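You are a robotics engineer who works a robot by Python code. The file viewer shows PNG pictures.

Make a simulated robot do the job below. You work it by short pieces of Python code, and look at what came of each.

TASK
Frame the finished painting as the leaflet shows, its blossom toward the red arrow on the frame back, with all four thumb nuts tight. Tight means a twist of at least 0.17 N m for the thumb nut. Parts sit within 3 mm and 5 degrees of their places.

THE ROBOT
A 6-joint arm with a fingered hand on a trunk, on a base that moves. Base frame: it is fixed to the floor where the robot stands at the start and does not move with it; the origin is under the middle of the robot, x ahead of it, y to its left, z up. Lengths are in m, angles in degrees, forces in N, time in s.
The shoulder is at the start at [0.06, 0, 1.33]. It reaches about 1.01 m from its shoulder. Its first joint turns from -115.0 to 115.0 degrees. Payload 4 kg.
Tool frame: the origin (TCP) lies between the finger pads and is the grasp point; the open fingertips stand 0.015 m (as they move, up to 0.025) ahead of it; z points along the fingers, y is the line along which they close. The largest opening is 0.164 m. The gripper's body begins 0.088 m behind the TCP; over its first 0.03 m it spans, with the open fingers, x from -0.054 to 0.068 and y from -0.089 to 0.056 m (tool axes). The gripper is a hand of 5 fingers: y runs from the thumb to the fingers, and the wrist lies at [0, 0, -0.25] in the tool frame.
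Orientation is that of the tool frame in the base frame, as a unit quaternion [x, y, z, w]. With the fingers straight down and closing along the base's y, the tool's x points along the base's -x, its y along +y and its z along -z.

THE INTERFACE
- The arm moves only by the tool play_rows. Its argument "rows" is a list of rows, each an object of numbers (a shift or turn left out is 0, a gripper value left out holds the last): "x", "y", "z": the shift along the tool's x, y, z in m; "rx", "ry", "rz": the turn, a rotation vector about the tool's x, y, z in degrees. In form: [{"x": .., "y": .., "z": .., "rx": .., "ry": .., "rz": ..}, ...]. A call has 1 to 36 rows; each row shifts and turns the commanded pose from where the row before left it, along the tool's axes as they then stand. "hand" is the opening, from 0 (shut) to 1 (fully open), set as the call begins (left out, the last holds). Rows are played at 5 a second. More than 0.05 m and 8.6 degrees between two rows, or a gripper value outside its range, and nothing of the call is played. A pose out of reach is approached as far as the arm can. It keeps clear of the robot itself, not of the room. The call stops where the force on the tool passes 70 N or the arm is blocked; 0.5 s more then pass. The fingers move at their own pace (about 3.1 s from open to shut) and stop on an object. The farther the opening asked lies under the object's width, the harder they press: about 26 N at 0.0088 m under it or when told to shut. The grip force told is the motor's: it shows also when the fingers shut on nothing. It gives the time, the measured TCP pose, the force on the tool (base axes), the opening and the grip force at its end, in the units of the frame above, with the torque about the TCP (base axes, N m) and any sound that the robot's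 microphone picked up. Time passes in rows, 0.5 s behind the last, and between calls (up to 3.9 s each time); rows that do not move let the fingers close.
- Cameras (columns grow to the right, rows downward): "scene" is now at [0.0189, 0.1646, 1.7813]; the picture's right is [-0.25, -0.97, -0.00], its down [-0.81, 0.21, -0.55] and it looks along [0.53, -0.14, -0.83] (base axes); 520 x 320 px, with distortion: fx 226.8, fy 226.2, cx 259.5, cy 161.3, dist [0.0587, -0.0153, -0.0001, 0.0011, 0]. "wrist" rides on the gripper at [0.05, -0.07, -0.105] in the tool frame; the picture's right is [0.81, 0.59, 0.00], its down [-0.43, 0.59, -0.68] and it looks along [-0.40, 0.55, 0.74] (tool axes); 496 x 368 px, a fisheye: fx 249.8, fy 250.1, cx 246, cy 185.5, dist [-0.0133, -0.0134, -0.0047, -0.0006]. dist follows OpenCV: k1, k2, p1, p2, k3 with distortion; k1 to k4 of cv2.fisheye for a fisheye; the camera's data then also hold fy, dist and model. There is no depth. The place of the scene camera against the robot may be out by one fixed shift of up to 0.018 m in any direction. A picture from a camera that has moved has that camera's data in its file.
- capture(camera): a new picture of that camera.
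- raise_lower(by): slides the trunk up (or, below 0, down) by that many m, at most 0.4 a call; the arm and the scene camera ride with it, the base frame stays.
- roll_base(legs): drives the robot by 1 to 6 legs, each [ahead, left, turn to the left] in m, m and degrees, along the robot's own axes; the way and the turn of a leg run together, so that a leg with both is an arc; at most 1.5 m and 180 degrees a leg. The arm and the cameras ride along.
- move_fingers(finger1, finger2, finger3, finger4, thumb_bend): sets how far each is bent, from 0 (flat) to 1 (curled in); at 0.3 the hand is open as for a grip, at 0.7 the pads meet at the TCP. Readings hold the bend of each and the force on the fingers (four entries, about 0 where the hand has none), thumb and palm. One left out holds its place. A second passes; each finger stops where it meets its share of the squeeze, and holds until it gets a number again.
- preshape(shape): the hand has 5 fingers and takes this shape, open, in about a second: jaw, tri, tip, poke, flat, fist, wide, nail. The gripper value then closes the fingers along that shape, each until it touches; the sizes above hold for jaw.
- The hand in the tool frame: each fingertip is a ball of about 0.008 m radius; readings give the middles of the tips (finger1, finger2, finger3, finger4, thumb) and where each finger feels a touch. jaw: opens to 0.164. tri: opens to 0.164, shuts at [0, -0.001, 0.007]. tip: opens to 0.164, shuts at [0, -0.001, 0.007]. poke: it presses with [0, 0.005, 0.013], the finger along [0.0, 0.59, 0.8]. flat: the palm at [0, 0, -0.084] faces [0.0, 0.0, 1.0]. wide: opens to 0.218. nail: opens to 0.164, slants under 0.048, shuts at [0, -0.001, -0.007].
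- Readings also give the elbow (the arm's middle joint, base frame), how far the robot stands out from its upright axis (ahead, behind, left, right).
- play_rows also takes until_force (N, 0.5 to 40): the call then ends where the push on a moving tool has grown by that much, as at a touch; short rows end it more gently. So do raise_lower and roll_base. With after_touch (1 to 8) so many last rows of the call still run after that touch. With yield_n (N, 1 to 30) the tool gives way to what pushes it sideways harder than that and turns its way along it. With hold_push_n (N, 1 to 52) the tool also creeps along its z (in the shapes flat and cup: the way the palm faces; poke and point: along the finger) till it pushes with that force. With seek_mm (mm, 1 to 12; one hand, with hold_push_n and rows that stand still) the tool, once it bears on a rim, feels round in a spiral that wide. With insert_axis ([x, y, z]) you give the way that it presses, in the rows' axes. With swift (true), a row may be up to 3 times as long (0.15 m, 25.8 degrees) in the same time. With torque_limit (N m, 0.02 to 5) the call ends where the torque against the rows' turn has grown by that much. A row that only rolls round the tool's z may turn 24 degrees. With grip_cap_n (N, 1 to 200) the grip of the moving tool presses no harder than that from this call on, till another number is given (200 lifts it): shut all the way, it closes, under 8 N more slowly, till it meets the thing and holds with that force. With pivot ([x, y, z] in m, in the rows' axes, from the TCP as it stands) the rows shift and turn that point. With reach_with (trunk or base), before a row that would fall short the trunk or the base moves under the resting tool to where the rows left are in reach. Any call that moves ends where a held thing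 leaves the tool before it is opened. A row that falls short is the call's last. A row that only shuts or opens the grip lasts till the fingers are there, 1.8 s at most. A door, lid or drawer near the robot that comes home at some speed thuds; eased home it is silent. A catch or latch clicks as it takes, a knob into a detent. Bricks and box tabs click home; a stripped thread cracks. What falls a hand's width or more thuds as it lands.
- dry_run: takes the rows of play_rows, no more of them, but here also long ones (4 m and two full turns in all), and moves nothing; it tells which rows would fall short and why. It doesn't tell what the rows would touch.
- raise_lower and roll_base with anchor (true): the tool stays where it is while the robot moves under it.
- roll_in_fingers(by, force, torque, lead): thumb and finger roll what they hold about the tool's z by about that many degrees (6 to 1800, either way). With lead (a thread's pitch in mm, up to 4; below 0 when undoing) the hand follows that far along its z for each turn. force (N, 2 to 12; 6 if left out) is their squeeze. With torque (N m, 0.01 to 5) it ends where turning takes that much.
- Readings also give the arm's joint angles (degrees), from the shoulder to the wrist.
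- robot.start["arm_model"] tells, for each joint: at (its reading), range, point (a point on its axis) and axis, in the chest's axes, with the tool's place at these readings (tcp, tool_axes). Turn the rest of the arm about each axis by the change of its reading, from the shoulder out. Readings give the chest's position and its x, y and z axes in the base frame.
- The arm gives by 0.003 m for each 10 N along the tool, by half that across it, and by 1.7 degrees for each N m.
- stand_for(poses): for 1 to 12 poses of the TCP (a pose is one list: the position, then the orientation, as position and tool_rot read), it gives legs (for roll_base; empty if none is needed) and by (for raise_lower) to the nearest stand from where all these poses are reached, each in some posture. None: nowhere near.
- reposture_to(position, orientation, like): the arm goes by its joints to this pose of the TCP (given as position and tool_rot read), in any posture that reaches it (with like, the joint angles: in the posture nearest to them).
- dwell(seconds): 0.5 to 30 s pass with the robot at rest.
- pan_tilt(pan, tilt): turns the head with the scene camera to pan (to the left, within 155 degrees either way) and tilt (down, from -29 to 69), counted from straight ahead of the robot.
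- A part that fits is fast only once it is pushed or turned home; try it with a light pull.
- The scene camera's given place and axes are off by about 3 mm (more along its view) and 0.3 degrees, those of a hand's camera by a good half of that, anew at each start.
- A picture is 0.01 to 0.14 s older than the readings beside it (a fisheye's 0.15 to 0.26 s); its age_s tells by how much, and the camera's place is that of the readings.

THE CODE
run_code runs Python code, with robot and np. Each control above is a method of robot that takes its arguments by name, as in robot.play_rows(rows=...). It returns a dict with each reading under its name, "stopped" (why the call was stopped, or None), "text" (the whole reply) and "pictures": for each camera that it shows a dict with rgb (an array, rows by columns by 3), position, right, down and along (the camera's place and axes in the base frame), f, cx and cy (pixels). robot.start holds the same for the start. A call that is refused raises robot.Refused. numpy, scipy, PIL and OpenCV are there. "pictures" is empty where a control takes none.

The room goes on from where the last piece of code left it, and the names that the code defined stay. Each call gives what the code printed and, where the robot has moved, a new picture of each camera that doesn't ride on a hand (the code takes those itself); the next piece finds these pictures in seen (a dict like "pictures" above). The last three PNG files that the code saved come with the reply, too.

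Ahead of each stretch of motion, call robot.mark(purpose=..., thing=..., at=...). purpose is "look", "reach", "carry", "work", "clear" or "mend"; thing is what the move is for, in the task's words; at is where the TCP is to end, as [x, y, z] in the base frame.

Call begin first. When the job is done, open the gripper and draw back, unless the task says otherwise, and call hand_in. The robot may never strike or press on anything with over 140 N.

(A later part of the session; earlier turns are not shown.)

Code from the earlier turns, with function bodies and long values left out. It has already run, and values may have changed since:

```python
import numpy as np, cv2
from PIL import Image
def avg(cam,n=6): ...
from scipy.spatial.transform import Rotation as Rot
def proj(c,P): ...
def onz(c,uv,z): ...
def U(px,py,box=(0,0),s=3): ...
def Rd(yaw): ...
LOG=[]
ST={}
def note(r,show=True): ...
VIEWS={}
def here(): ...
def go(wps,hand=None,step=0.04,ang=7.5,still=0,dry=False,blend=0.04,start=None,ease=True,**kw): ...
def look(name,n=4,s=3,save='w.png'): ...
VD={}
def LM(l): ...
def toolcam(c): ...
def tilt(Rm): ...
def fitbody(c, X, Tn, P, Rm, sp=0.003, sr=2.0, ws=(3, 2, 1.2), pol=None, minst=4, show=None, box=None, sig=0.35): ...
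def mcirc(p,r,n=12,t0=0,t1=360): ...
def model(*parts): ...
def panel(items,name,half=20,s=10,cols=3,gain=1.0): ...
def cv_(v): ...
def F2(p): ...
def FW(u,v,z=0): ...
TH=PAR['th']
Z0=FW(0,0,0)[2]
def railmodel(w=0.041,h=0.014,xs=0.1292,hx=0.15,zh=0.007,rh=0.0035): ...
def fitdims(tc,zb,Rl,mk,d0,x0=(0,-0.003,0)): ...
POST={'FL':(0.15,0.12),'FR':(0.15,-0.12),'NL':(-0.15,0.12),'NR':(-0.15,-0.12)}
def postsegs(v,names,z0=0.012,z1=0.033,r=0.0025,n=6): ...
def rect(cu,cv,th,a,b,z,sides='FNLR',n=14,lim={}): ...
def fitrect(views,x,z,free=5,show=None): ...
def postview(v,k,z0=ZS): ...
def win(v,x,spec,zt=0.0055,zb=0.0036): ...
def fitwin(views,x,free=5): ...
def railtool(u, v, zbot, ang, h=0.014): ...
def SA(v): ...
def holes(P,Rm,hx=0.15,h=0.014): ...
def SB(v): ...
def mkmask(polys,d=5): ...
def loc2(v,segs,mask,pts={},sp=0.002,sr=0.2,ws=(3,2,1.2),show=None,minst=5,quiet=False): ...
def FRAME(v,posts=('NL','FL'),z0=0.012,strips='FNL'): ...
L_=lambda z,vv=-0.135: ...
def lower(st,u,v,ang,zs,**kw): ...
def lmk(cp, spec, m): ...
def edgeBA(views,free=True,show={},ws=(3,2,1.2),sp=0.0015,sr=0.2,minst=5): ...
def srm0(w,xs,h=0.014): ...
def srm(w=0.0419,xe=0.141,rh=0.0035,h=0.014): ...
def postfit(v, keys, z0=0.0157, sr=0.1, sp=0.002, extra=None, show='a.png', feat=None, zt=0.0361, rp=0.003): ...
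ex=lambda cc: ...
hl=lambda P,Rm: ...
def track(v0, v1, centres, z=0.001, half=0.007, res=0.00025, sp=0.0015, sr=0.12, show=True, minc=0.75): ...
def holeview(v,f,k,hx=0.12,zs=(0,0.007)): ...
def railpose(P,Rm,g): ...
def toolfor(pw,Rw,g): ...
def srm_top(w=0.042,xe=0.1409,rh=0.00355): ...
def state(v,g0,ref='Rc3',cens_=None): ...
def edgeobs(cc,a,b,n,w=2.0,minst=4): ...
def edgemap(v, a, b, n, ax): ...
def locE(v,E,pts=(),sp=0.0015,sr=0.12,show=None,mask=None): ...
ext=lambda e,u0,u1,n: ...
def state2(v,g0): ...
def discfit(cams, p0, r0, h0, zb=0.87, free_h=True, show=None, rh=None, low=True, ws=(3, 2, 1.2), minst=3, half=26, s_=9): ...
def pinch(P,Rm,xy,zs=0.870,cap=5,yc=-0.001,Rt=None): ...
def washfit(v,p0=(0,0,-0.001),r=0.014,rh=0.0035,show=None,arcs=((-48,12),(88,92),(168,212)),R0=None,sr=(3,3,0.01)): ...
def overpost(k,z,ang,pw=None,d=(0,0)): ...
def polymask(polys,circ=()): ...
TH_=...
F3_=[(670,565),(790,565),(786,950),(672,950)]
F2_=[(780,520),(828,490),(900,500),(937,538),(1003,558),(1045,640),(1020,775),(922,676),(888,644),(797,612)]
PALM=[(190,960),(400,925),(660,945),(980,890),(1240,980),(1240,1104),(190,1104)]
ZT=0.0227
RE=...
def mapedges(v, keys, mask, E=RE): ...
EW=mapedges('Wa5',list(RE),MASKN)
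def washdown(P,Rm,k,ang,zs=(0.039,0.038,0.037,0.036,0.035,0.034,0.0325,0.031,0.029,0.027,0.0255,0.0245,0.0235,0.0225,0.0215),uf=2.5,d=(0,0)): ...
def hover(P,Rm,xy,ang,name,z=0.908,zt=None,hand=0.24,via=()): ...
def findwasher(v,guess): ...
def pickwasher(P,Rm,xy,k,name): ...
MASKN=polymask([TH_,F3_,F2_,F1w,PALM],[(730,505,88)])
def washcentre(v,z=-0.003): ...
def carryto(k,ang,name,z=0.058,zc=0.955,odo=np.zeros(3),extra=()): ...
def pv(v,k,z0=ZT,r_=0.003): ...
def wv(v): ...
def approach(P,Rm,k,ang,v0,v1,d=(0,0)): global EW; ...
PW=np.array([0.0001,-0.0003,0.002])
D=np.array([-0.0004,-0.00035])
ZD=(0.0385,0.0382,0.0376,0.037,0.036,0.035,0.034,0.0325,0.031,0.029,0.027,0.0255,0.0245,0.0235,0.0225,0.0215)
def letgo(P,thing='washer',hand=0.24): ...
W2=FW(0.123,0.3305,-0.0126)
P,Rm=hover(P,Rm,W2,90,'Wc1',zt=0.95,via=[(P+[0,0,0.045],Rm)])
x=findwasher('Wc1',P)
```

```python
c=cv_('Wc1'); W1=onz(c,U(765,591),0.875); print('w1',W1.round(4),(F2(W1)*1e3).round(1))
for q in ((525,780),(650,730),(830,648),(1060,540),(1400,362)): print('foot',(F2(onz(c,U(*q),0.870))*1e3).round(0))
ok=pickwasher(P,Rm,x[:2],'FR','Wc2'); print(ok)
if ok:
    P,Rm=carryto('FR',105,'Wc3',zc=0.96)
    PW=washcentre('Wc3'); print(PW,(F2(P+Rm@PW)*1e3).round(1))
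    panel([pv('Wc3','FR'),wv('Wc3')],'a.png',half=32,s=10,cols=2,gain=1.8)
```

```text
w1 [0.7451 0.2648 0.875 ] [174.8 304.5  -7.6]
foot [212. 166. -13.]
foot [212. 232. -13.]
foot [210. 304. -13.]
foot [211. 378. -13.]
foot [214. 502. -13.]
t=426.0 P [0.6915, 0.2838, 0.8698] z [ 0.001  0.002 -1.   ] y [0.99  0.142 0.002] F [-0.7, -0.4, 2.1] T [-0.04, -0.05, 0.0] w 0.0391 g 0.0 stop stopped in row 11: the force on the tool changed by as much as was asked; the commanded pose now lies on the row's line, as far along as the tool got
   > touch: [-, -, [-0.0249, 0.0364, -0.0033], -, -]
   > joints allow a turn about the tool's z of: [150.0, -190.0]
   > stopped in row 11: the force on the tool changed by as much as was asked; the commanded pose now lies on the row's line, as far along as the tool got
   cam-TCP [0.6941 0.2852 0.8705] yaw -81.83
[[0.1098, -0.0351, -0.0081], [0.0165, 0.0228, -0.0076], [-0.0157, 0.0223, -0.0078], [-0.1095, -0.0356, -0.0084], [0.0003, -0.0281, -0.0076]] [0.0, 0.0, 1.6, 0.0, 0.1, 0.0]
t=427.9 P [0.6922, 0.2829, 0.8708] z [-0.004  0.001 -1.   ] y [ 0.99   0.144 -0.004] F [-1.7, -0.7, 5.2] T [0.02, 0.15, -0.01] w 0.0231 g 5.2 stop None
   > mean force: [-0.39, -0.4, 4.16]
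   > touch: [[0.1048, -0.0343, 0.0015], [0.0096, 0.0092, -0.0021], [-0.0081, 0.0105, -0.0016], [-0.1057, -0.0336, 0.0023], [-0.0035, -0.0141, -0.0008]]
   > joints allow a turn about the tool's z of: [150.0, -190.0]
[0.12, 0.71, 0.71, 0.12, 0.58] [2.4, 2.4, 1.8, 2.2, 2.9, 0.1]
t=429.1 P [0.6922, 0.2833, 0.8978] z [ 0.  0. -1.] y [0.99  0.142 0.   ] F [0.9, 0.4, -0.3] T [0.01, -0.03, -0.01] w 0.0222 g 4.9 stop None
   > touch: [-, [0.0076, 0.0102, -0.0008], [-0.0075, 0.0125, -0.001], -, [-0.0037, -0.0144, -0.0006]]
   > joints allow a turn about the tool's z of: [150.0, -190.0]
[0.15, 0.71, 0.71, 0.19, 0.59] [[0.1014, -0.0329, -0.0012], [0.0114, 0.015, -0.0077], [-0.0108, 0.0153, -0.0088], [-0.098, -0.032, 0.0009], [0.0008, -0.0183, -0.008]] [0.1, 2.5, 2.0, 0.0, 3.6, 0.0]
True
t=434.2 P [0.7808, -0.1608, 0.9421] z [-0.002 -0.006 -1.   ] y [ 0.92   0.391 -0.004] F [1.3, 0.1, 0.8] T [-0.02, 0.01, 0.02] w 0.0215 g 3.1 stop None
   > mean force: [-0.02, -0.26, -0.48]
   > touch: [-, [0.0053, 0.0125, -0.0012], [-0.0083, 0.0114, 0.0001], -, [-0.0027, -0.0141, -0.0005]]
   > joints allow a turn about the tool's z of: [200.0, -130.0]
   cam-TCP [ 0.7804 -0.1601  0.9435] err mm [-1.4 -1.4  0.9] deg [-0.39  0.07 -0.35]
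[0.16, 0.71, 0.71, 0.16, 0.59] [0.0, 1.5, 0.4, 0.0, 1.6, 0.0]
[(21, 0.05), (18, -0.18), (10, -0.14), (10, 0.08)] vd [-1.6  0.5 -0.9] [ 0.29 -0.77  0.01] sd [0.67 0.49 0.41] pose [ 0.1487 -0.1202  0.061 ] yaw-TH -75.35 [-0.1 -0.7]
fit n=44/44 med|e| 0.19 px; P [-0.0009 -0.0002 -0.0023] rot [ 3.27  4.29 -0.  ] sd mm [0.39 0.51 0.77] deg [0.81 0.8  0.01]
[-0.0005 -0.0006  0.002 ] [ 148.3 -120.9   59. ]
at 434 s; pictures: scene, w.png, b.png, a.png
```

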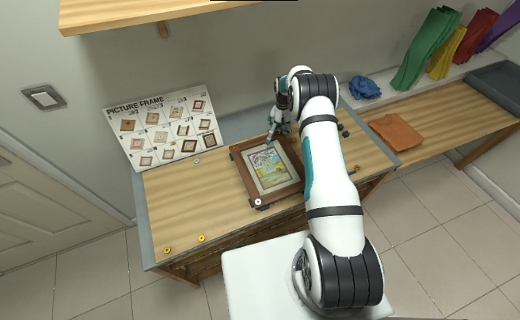

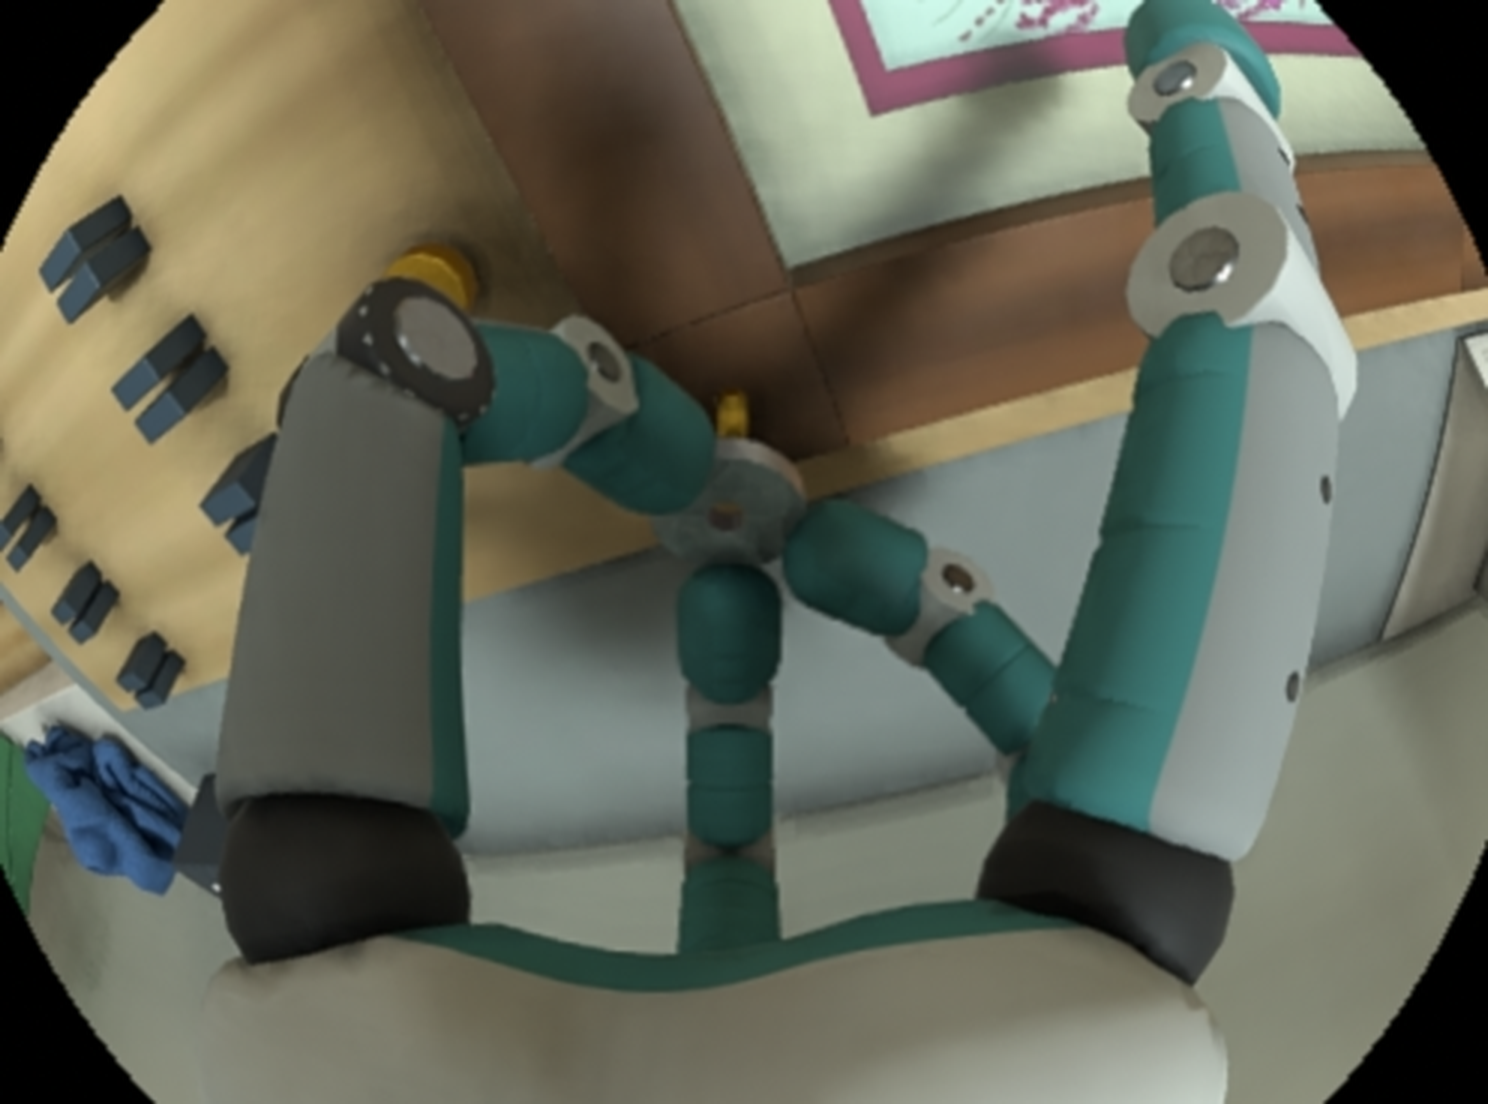

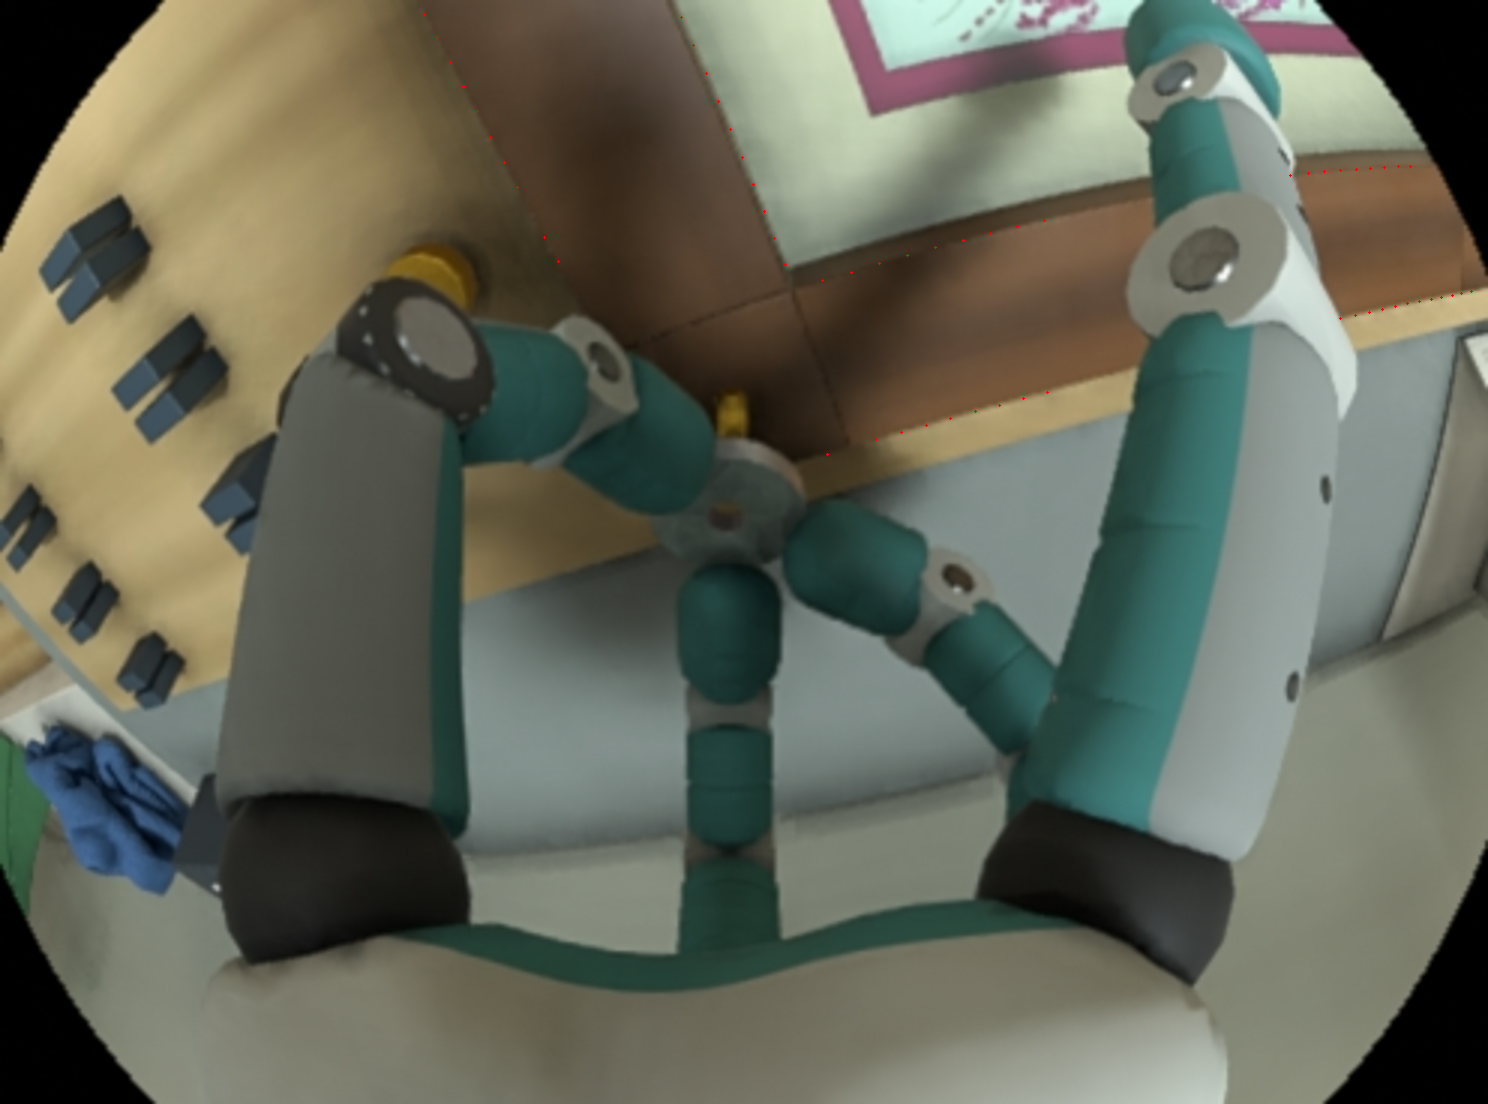

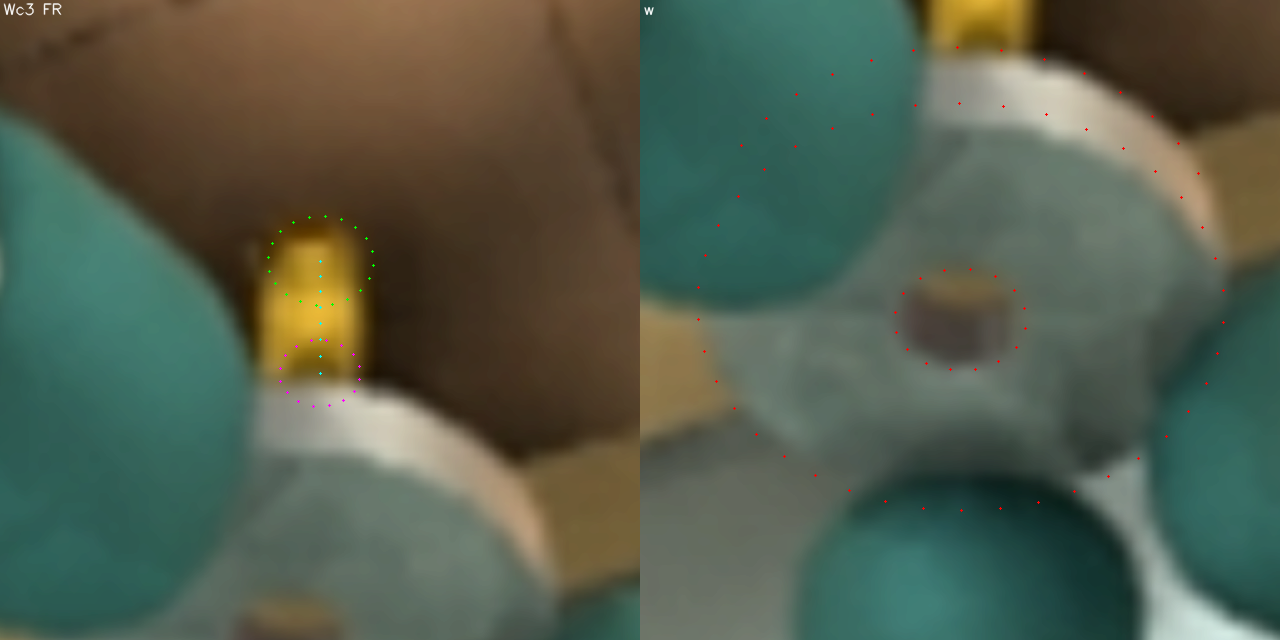

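```python
def washfit2(v,p0,rv0,show='a.png',ws=(3,1.5,1.0)):
    tc=toolcam(VIEWS[v]); r=0.014
    parts=[mcirc((0,0,0),r,16,-58,15),mcirc((0,0,0),r,3,80,92),mcirc((0,0,0),r,10,172,210),mcirc((0,0,0),0.0034,16),mcirc((0,0,0.005),r,14,-62,-5)]
    g=fitbody(tc,*model(*parts),np.array(p0),Rot.from_rotvec(np.radians(rv0)).as_matrix(),sp=[.001,.001,.001],sr=[10,10,0.01],ws=ws,minst=2.0)
    print('tilt',np.degrees(Rot.from_matrix(g[1]).as_rotvec()).round(1))
    if show:
        full=model(mcirc((0,0,0),r,40),mcirc((0,0,0),0.0034,16),mcirc((0,0,0.005),r,14,-110,10))[0]@g[1].T+g[0]
        panel([(v,tc,g[0],[(full,(255,0,0))]),(v,tc,g[0],[])],show,half=34,s=10,cols=2,gain=1.6)
    return g
for v,rv in (('Wb3',(2,0,0)),('Wa5',(0,0,0)),('Wc2',(3,3,0)),('Wc3',(7,6,0))): gw=washfit2(v,(-0.0005,-0.0004,-0.0025),rv)
P,Rm=locE('Wc3',list(RE.values()),mask=MASKN,sr=0.05,sp=0.003)
panel([pv('Wc3','FR')],'b.png',half=20,s=16,cols=1,gain=1.5)
```

```text
fit n=59/59 med|e| 0.14 px; P [ 0.0004 -0.0005 -0.0034] rot [0.86 1.35 0.  ] sd mm [0.24 0.33 0.5 ] deg [0.59 0.68 0.01]
tilt [ 2.9  1.4 -0. ]
fit n=59/59 med|e| 0.17 px; P [ 0.0002 -0.0009 -0.0035] rot [ 0.14 -1.37 -0.  ] sd mm [0.24 0.33 0.49] deg [0.69 0.74 0.01]
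tilt [ 0.1 -1.4 -0. ]
fit n=59/59 med|e| 0.14 px; P [-0.0001  0.0001 -0.0026] rot [ 1.21 -3.83 -0.  ] sd mm [0.23 0.31 0.48] deg [0.72 0.82 0.01]
tilt [ 4.2 -0.8  0.1]
fit n=59/59 med|e| 0.15 px; P [-0.0006 -0.0005 -0.0029] rot [-2.97 -1.54 -0.  ] sd mm [0.25 0.32 0.5 ] deg [0.68 0.59 0.01]
tilt [ 4.   4.5 -0.1]
[(21, 0.06), (18, -0.2), (10, -0.16), (10, 0.14)] vd [-1.6  0.5 -1. ] [ 0.26 -0.79 -0.01] sd [0.66 0.31 0.42] pose [ 0.1487 -0.1202  0.061 ] yaw-TH -75.36 [-0.13 -0.72]
at 434 s; pictures: a.png, b.png
```

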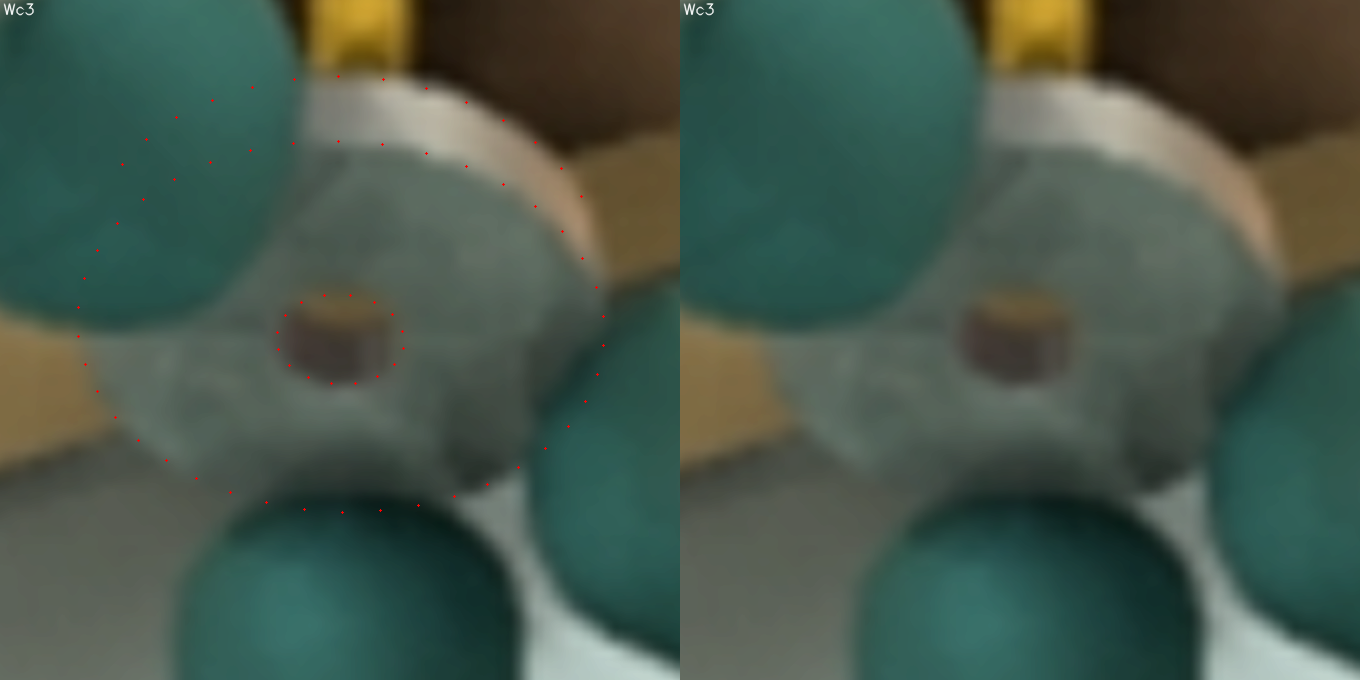

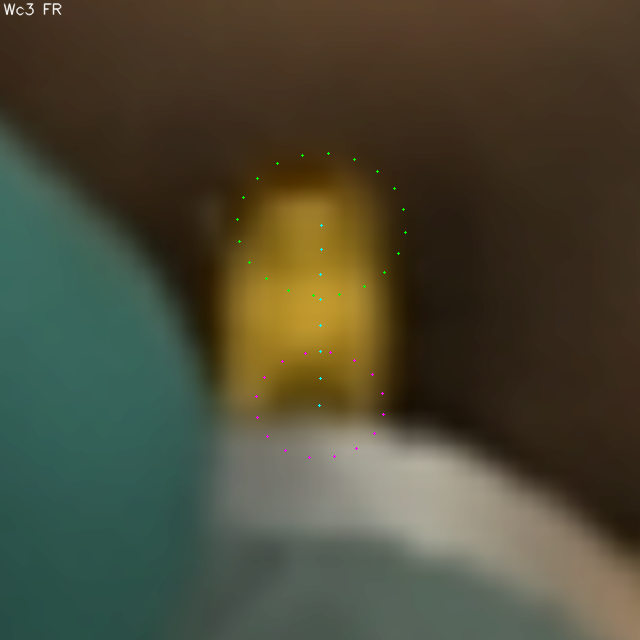

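```python
cc=cv_('Wc3'); base=proj(cc,FW(*POST['FR'],0.03))[0]
qtop=base+(np.array([308,407])-320)/16; qfoot=base+(np.array([309,228])-320)/16
VD['Wc3']=np.zeros(6)
P,Rm=locE('Wc3',list(RE.values()),mask=MASKN,sr=0.01,sp=0.003); VD['Wc3'][3:]=0
cc=cv_('Wc3'); print('top',(F2(onz(cc,qtop,Z0+0.0361))*1e3).round(2),'foot',(F2(onz(cc,qfoot,Z0+ZT))*1e3).round(2))
print(ST['tool_rot'],tilt(Rot.from_quat(ST['tool_rot']).as_matrix()),tilt(Rm))
for v in ('Rc3',):
    print([((a*1e3).round(1).tolist(),(b*1e3).round(1).tolist()) for a,b,n in mapedges('Wc3',list(RE),MASKN)])
```

```text
[(22, 0.26), (18, -0.72), (10, -0.51), (10, 0.24)] vd [ 0.8  1.4 -0.1] [ 0.   -0.   -0.01] sd [0.3  0.1  0.46] pose [ 0.1497 -0.1199  0.0608] yaw-TH -75.35 [-0.39  0.07]
top [ 150.42 -120.2    36.1 ] foot [ 150.28 -120.3    22.7 ]
[0.552, 0.834, -0.003, 0.001] [-0.35  0.09] [-0.39  0.07]
[([171.0, -135.0, 22.7], [170.5, 135.0, 22.7]), ([129.5, -93.0, 22.7], [129.5, 93.0, 22.7]), ([-165.0, -141.5, 22.7], [165.0, -141.2, 22.7]), ([-123.0, -99.0, 22.7], [123.0, -98.8, 22.7])]
at 434 s; pictures: none, as the robot has not moved
```

```python
RW=np.eye(3)
def overpost(k,z,ang,pw=None,d=(0,0)):
    Rt=Rd(TH+ang-180)@RW.T; return FW(POST[k][0]+d[0],POST[k][1]+d[1],z)-Rt@(PW if pw is None else pw),Rt
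RW=gw[1]; PW=gw[0]+gw[1]@[0,0,0.005]; D=np.array([0.00035,-0.00025]); print(PW)
MASKN=polymask([TH_,F3_,F2_,[(1078,20),(1120,0),(1290,0),(1312,200),(1368,390),(1350,430),(1290,830),(1240,980),(972,910),(998,810),(1040,560),(1058,380),(1036,320),(1072,250),(1056,140)],PALM],[(730,505,88)])
EW=mapedges('Wc3',list(RE),MASKN)
Pt,Rt=overpost('FR',0.0392,105,d=D); A=overpost('FR',0.044,105,d=D)[0]
r=go([(A,Rt),(Pt,Rt)],start=(P,Rm),step=0.005,ang=1.5,blend=0.003,still=3); print(r['finger forces'])
look('Wc4',n=8); VD['Wc4']=np.zeros(6)
P,Rm=locE('Wc4',EW,mask=MASKN,sr=0.08,show='b.png')
gw=washfit2('Wc4',gw[0],np.degrees(Rot.from_matrix(gw[1]).as_rotvec()),ws=(2,1.5,1.0))
print('off mm',((F2(P+Rm@(gw[0]+gw[1]@[0,0,0.005]))-np.r_[np.array(POST['FR'])+D,0])*1e3).round(1),tilt(Rm@gw[1]))
```

```text
[-0.0002 -0.0009  0.0021]
t=437.0 P [0.7833, -0.1604, 0.924] z [ 0.097 -0.038 -0.995] y [0.914 0.399 0.074] F [-1.1, -0.7, -0.2] T [0.0, 0.03, -0.01] w 0.0086 g 0.0 stop stopped in row 10: the held thing left the tool; the commanded pose is now the measured one
   > mean force: [0.09, 0.28, -0.07]
   > joints allow a turn about the tool's z of: [200.0, -140.0]
   > stopped in row 10: the held thing left the tool; the commanded pose is now the measured one
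   cam-TCP [ 0.782  -0.1596  0.9249] err mm [-0.5 -1.2  1. ] deg [ 0.55 -0.06  0.12]
[0.0, 0.0, 0.0, 0.1, 0.0, 0.0]
[(15, -0.03), (14, -0.05), (10, -0.01), (9, 0.07)] vd [ 0.4 -0.1 -2.4] [-0.01 -0.57  0.07] sd [0.37 0.19 0.3 ] pose [ 0.1517 -0.1211  0.0408] yaw-TH -75.08 [-1.96 -6.1 ]
fit n=37/59 med|e| 0.38 px; P [ 0.0013 -0.0015 -0.0052] rot [  1.52 -10.65  -0.  ] sd mm [0.41 0.6  0.9 ] deg [0.97 1.64 0.01]
tilt [ 5.5 -6.2  0.4]
off mm [-0.7 -0.6 40.7] [-9.81 -3.4 ]
at 438 s; pictures: scene, w.png, b.png, a.png
```

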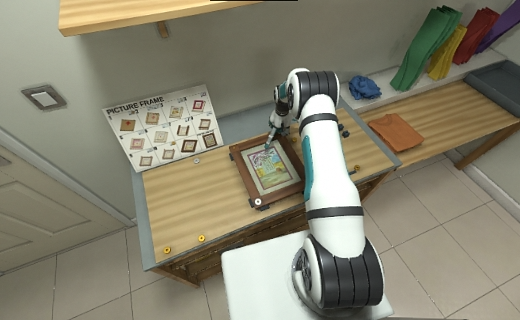

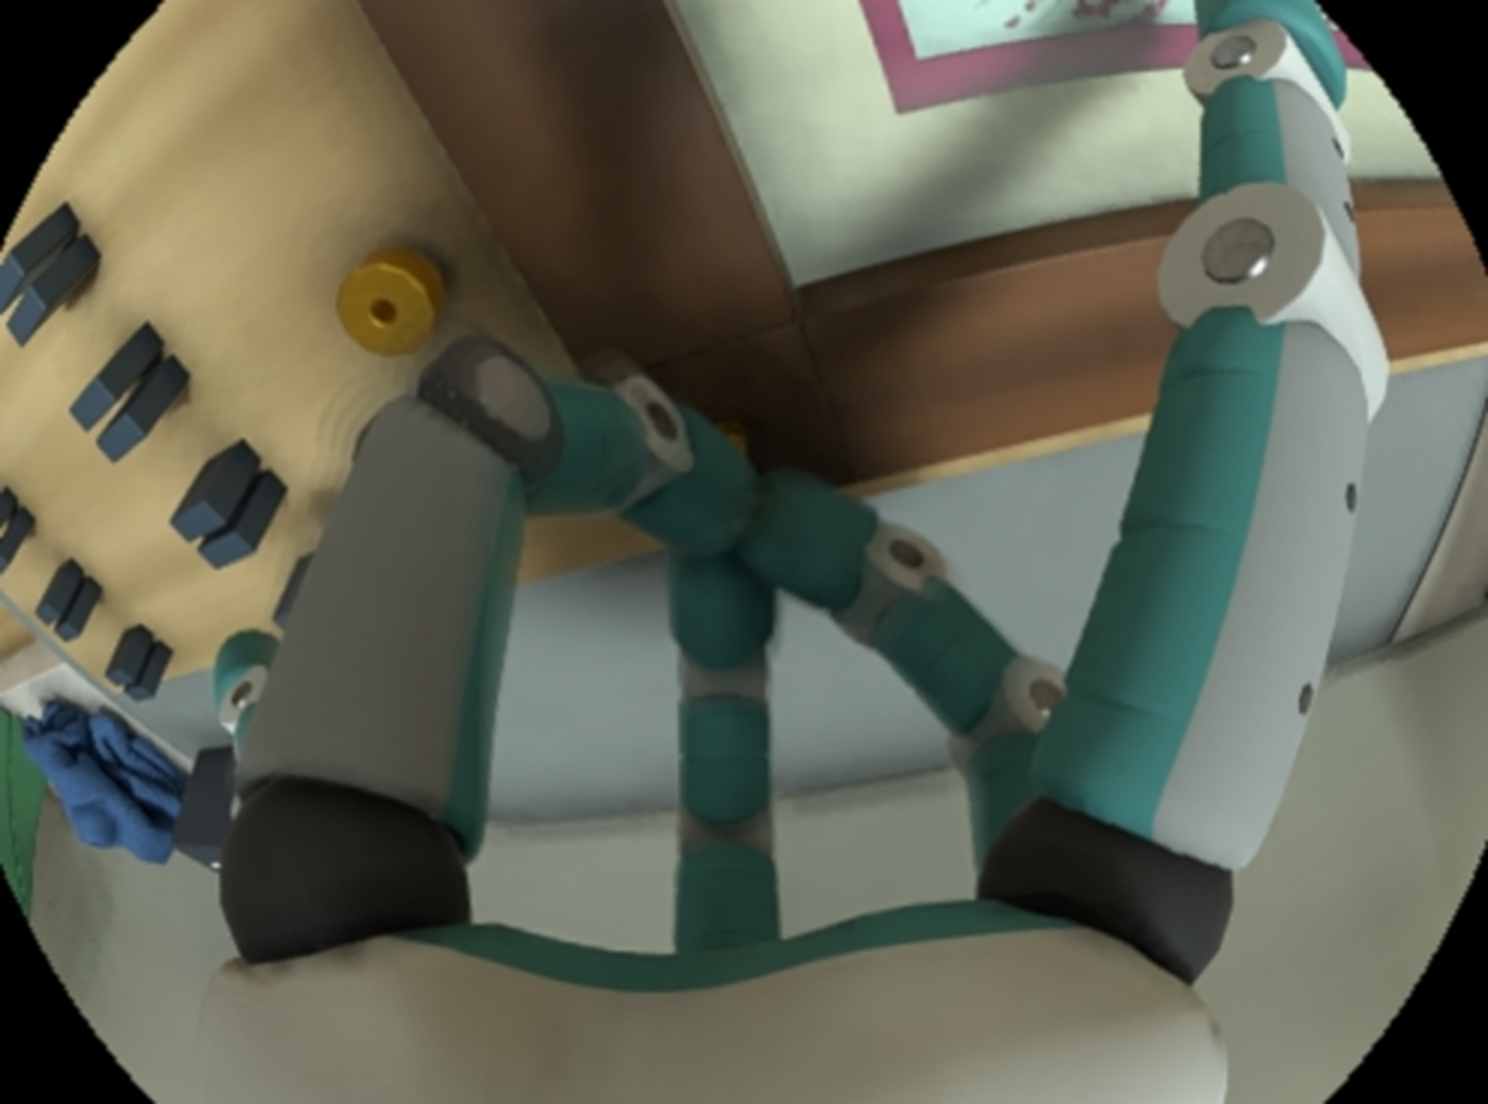

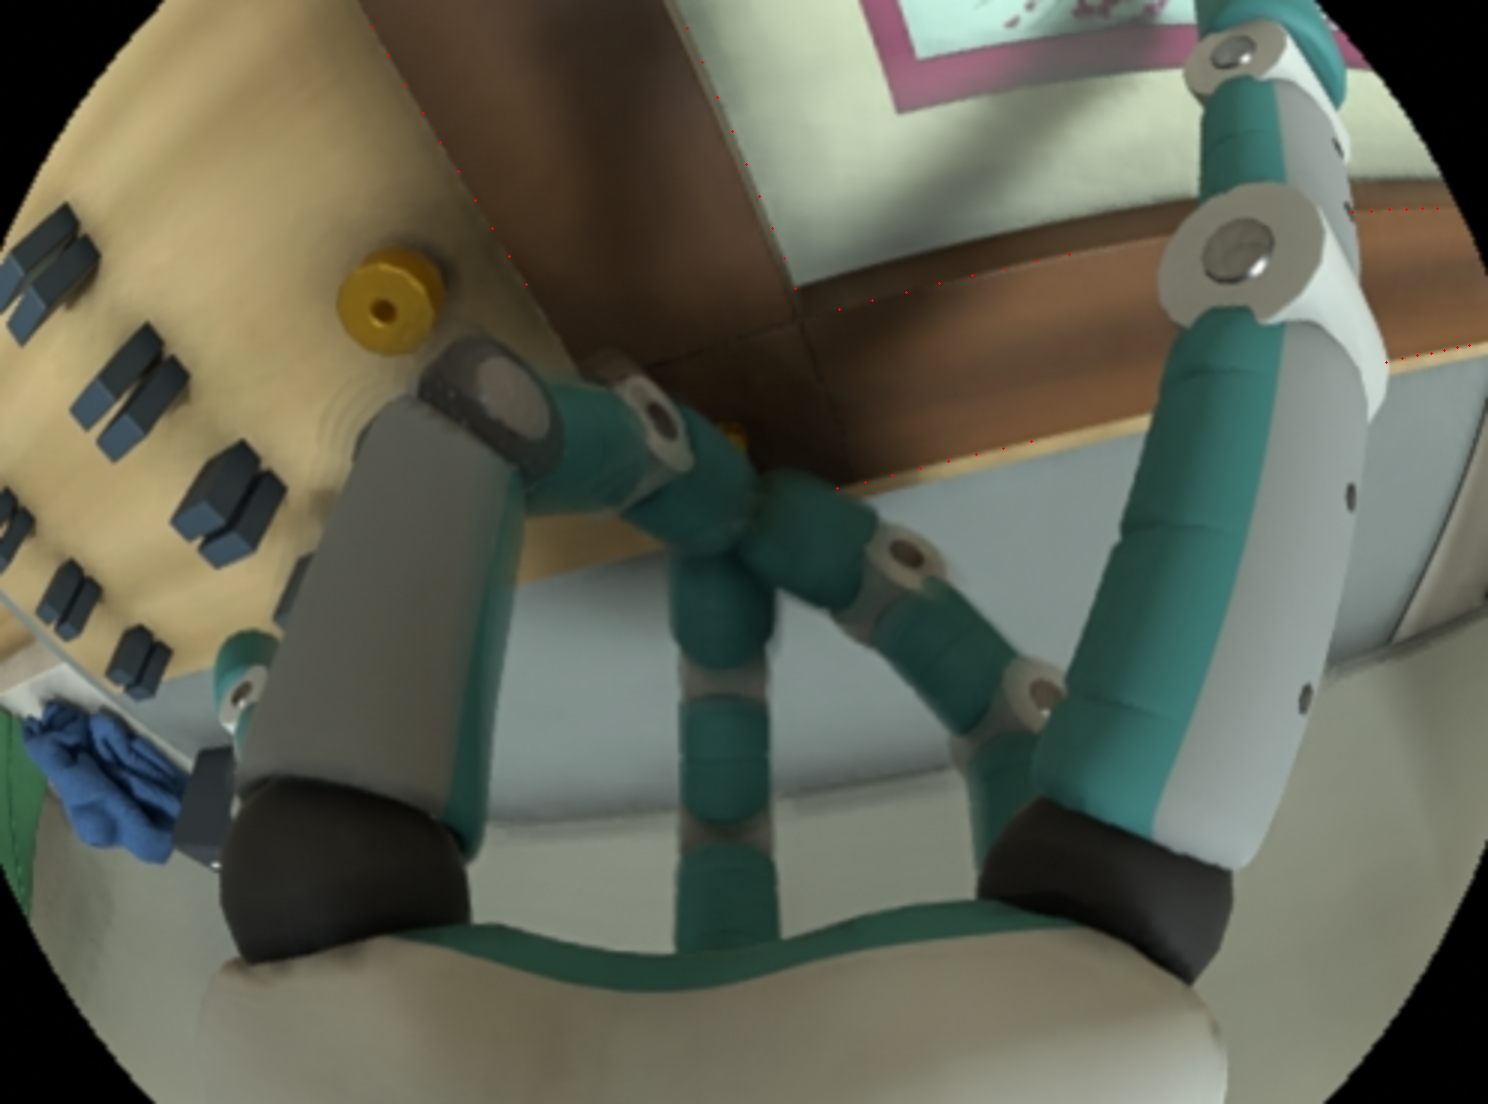

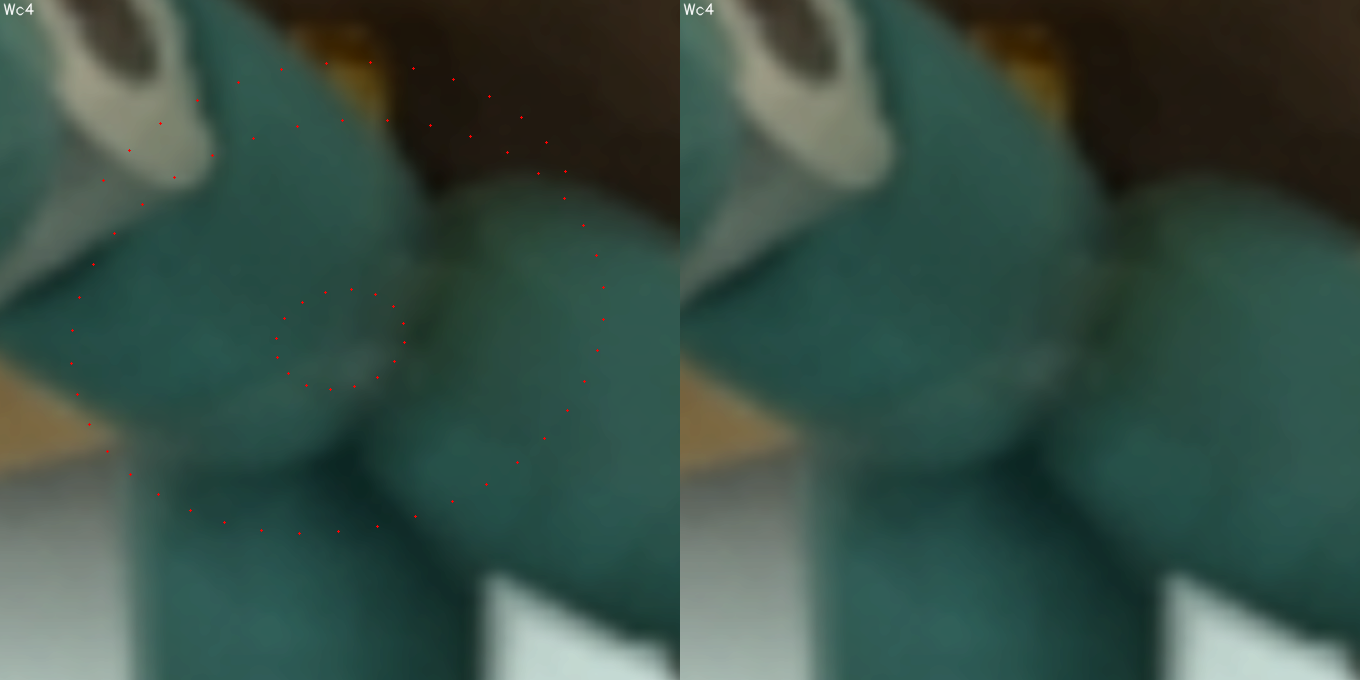

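```python
print([l.get('sound') for l in LOG[-2:]],LOG[-1]['text'][-600:])
look('Wc5',n=6); s=avg('scene',10); VIEWS['S6']=s
im=Image.fromarray(np.clip(s['rgb'],0,255).astype(np.uint8)); im.crop((200,70,420,220)).resize((1540,1050),Image.BICUBIC).save('a.png')
```

```text
[None, None] 0.008, 0.0114, -0.0068], [-0.1121, -0.0369, -0.0102], [-0.0002, -0.0124, -0.0064]]
joint angles: [10.7, 66.8, 0.0, 68.3, -1.5, 39.0, -32.9]
elbow: [0.447, -0.0929, 1.4342]
joints allow a turn about the tool's z of: [200.0, -140.0]
trunk travel left (down, up): [-0.858, 0.132]
robot x, y, heading: [0.0516, -0.028, 0.1]
stands out: [0.793, 0.343, 0.308, 0.308]
chest position: [0.0563, -0.03, 1.3292]
chest axes: [[1.0, 0.0, -0.0023], [0.0, 1.0, -0.0003], [0.0023, 0.0003, 1.0]]
head pan, tilt: [-14.6, 56.6]
stopped in row 10: the held thing left the tool; the commanded pose is now the measured one
at 438 s; pictures: w.png, a.png
```

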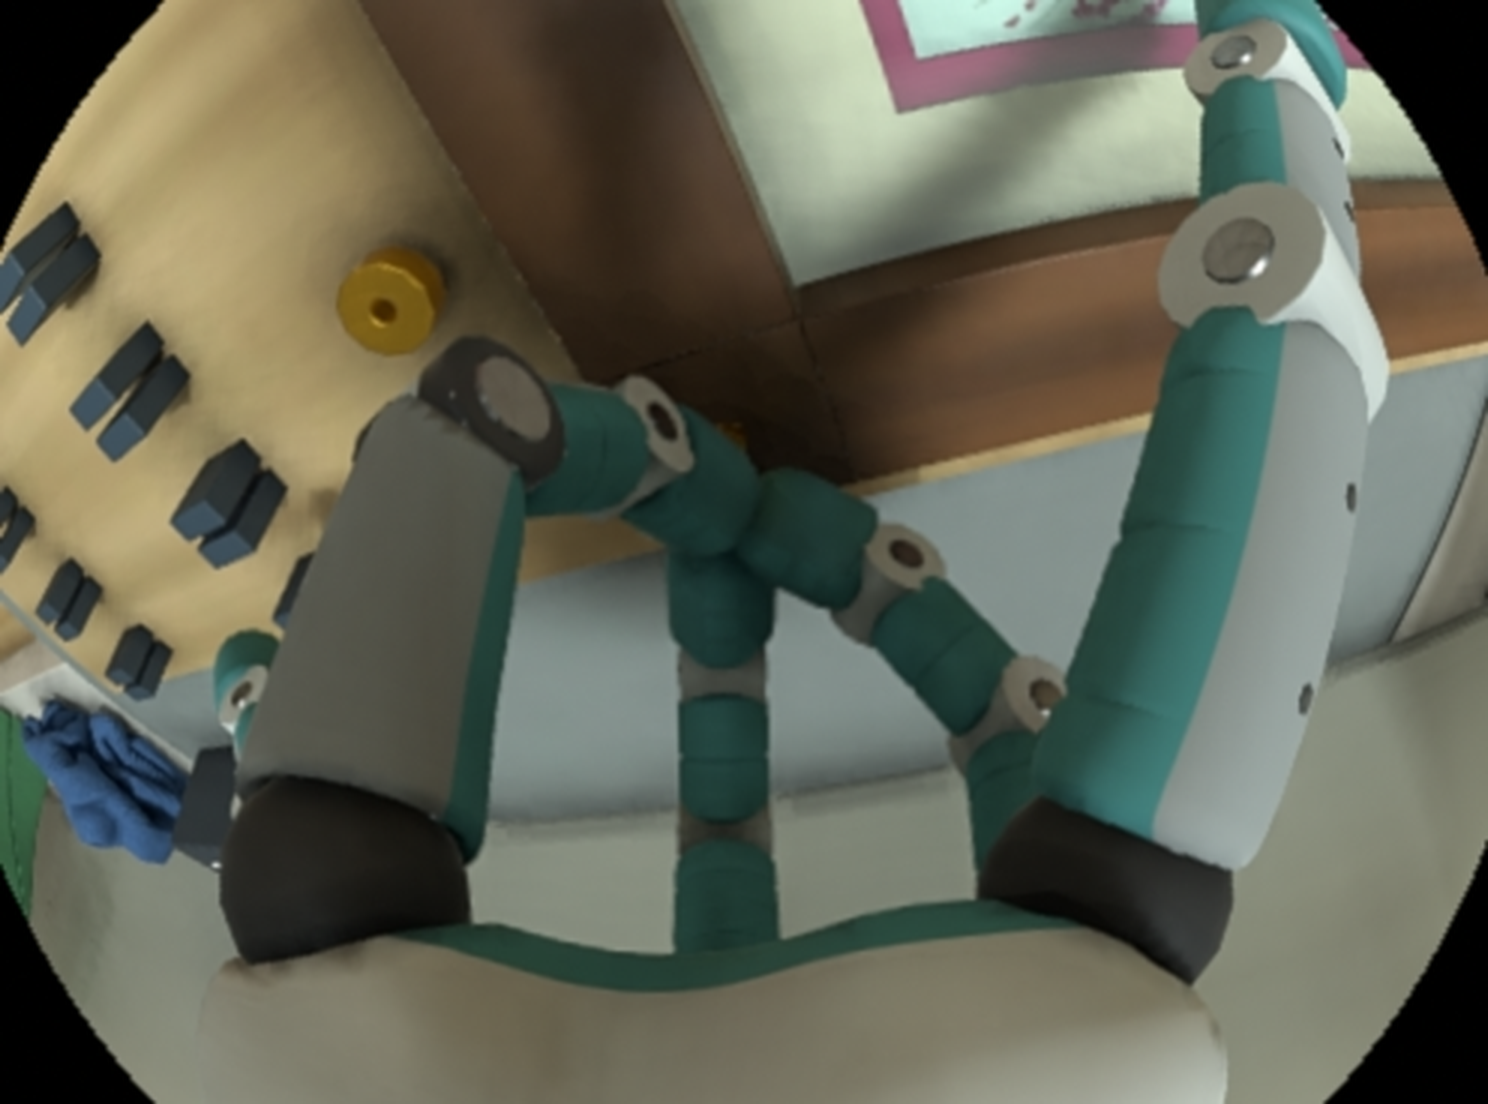

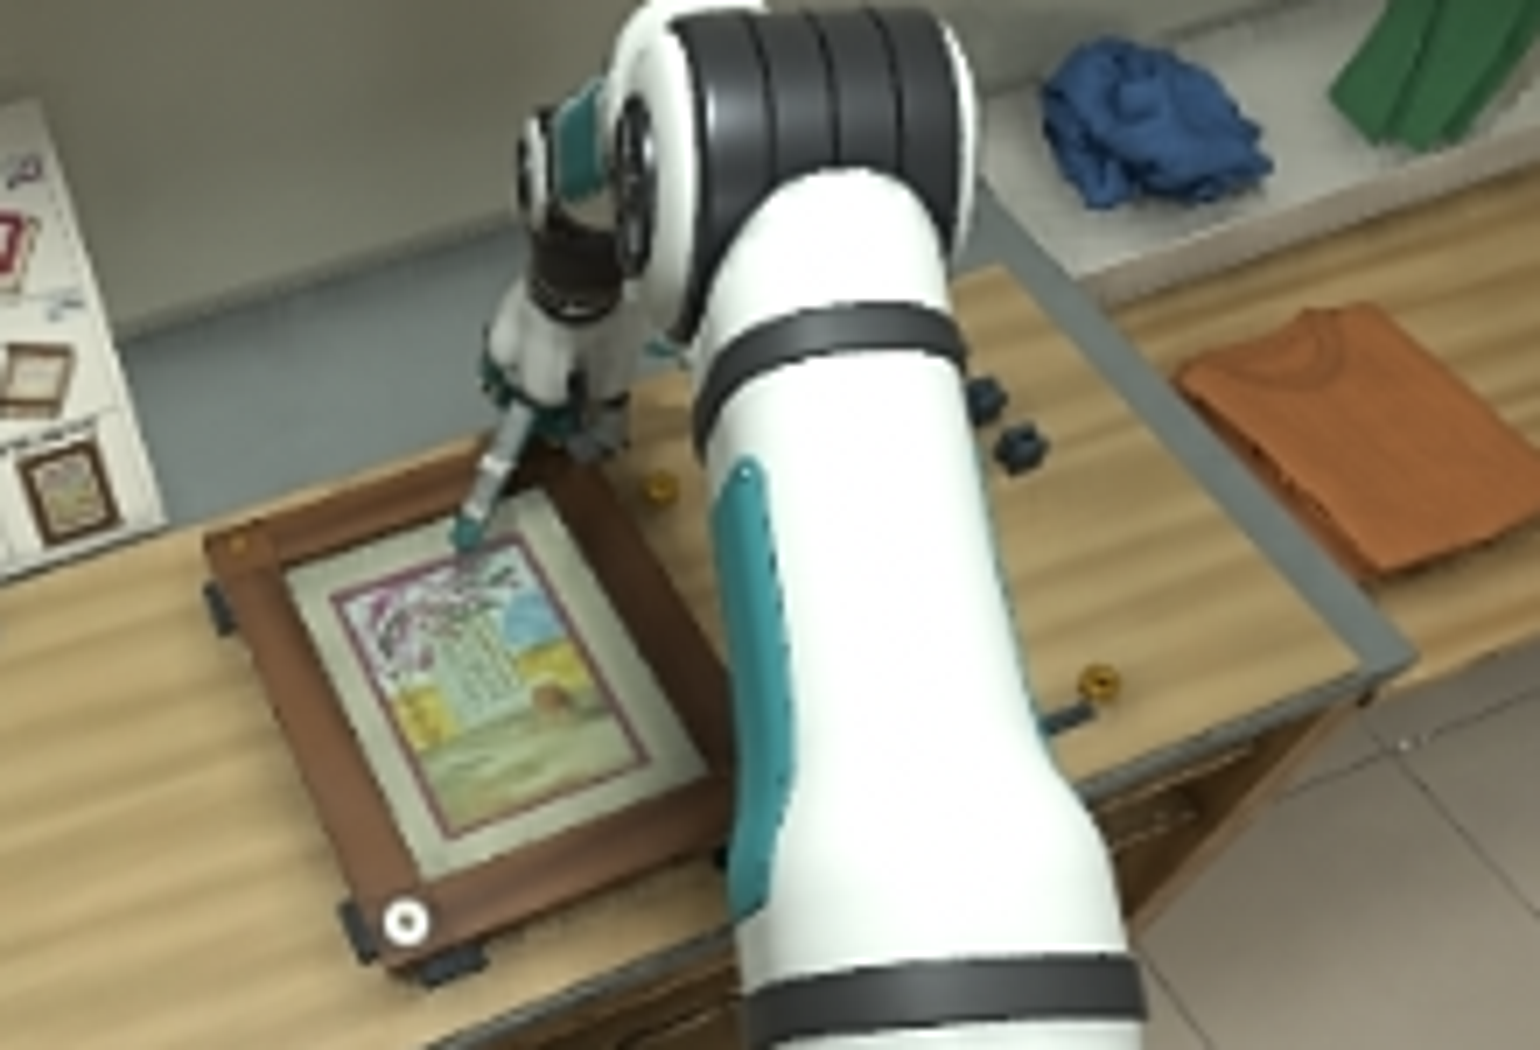

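```python
RW=np.eye(3); P,Rm=here()
robot.mark(purpose='mend',thing='washer that slipped',at=[float(a) for a in P+[0,0,0.06]])
r=go([(P+[0,0,0.02],Rm),(P+[0,0.0,0.06],Rd(TH+100-180))],hand=0.24,step=0.02,ang=3,blend=0.01,still=2)
look('Wc6',n=6); VD['Wc6']=np.zeros(6)
```

```text
t=439.2 P [0.7821, -0.1596, 0.9833] z [ 0.    -0.003 -1.   ] y [ 0.948  0.318 -0.   ] F [0.2, -1.0, -0.3] T [-0.01, -0.04, 0.01] w 0.0384 g 0.0 stop None
   > mean force: [0.1, 0.09, 0.06]
   > joints allow a turn about the tool's z of: [200.0, -140.0]
   cam-TCP [ 0.7819 -0.1586  0.9839] err mm [-0.1  1.1 -1. ] deg [-0.22 -0.08  0.2 ]
at 439 s; pictures: scene, w.png
```

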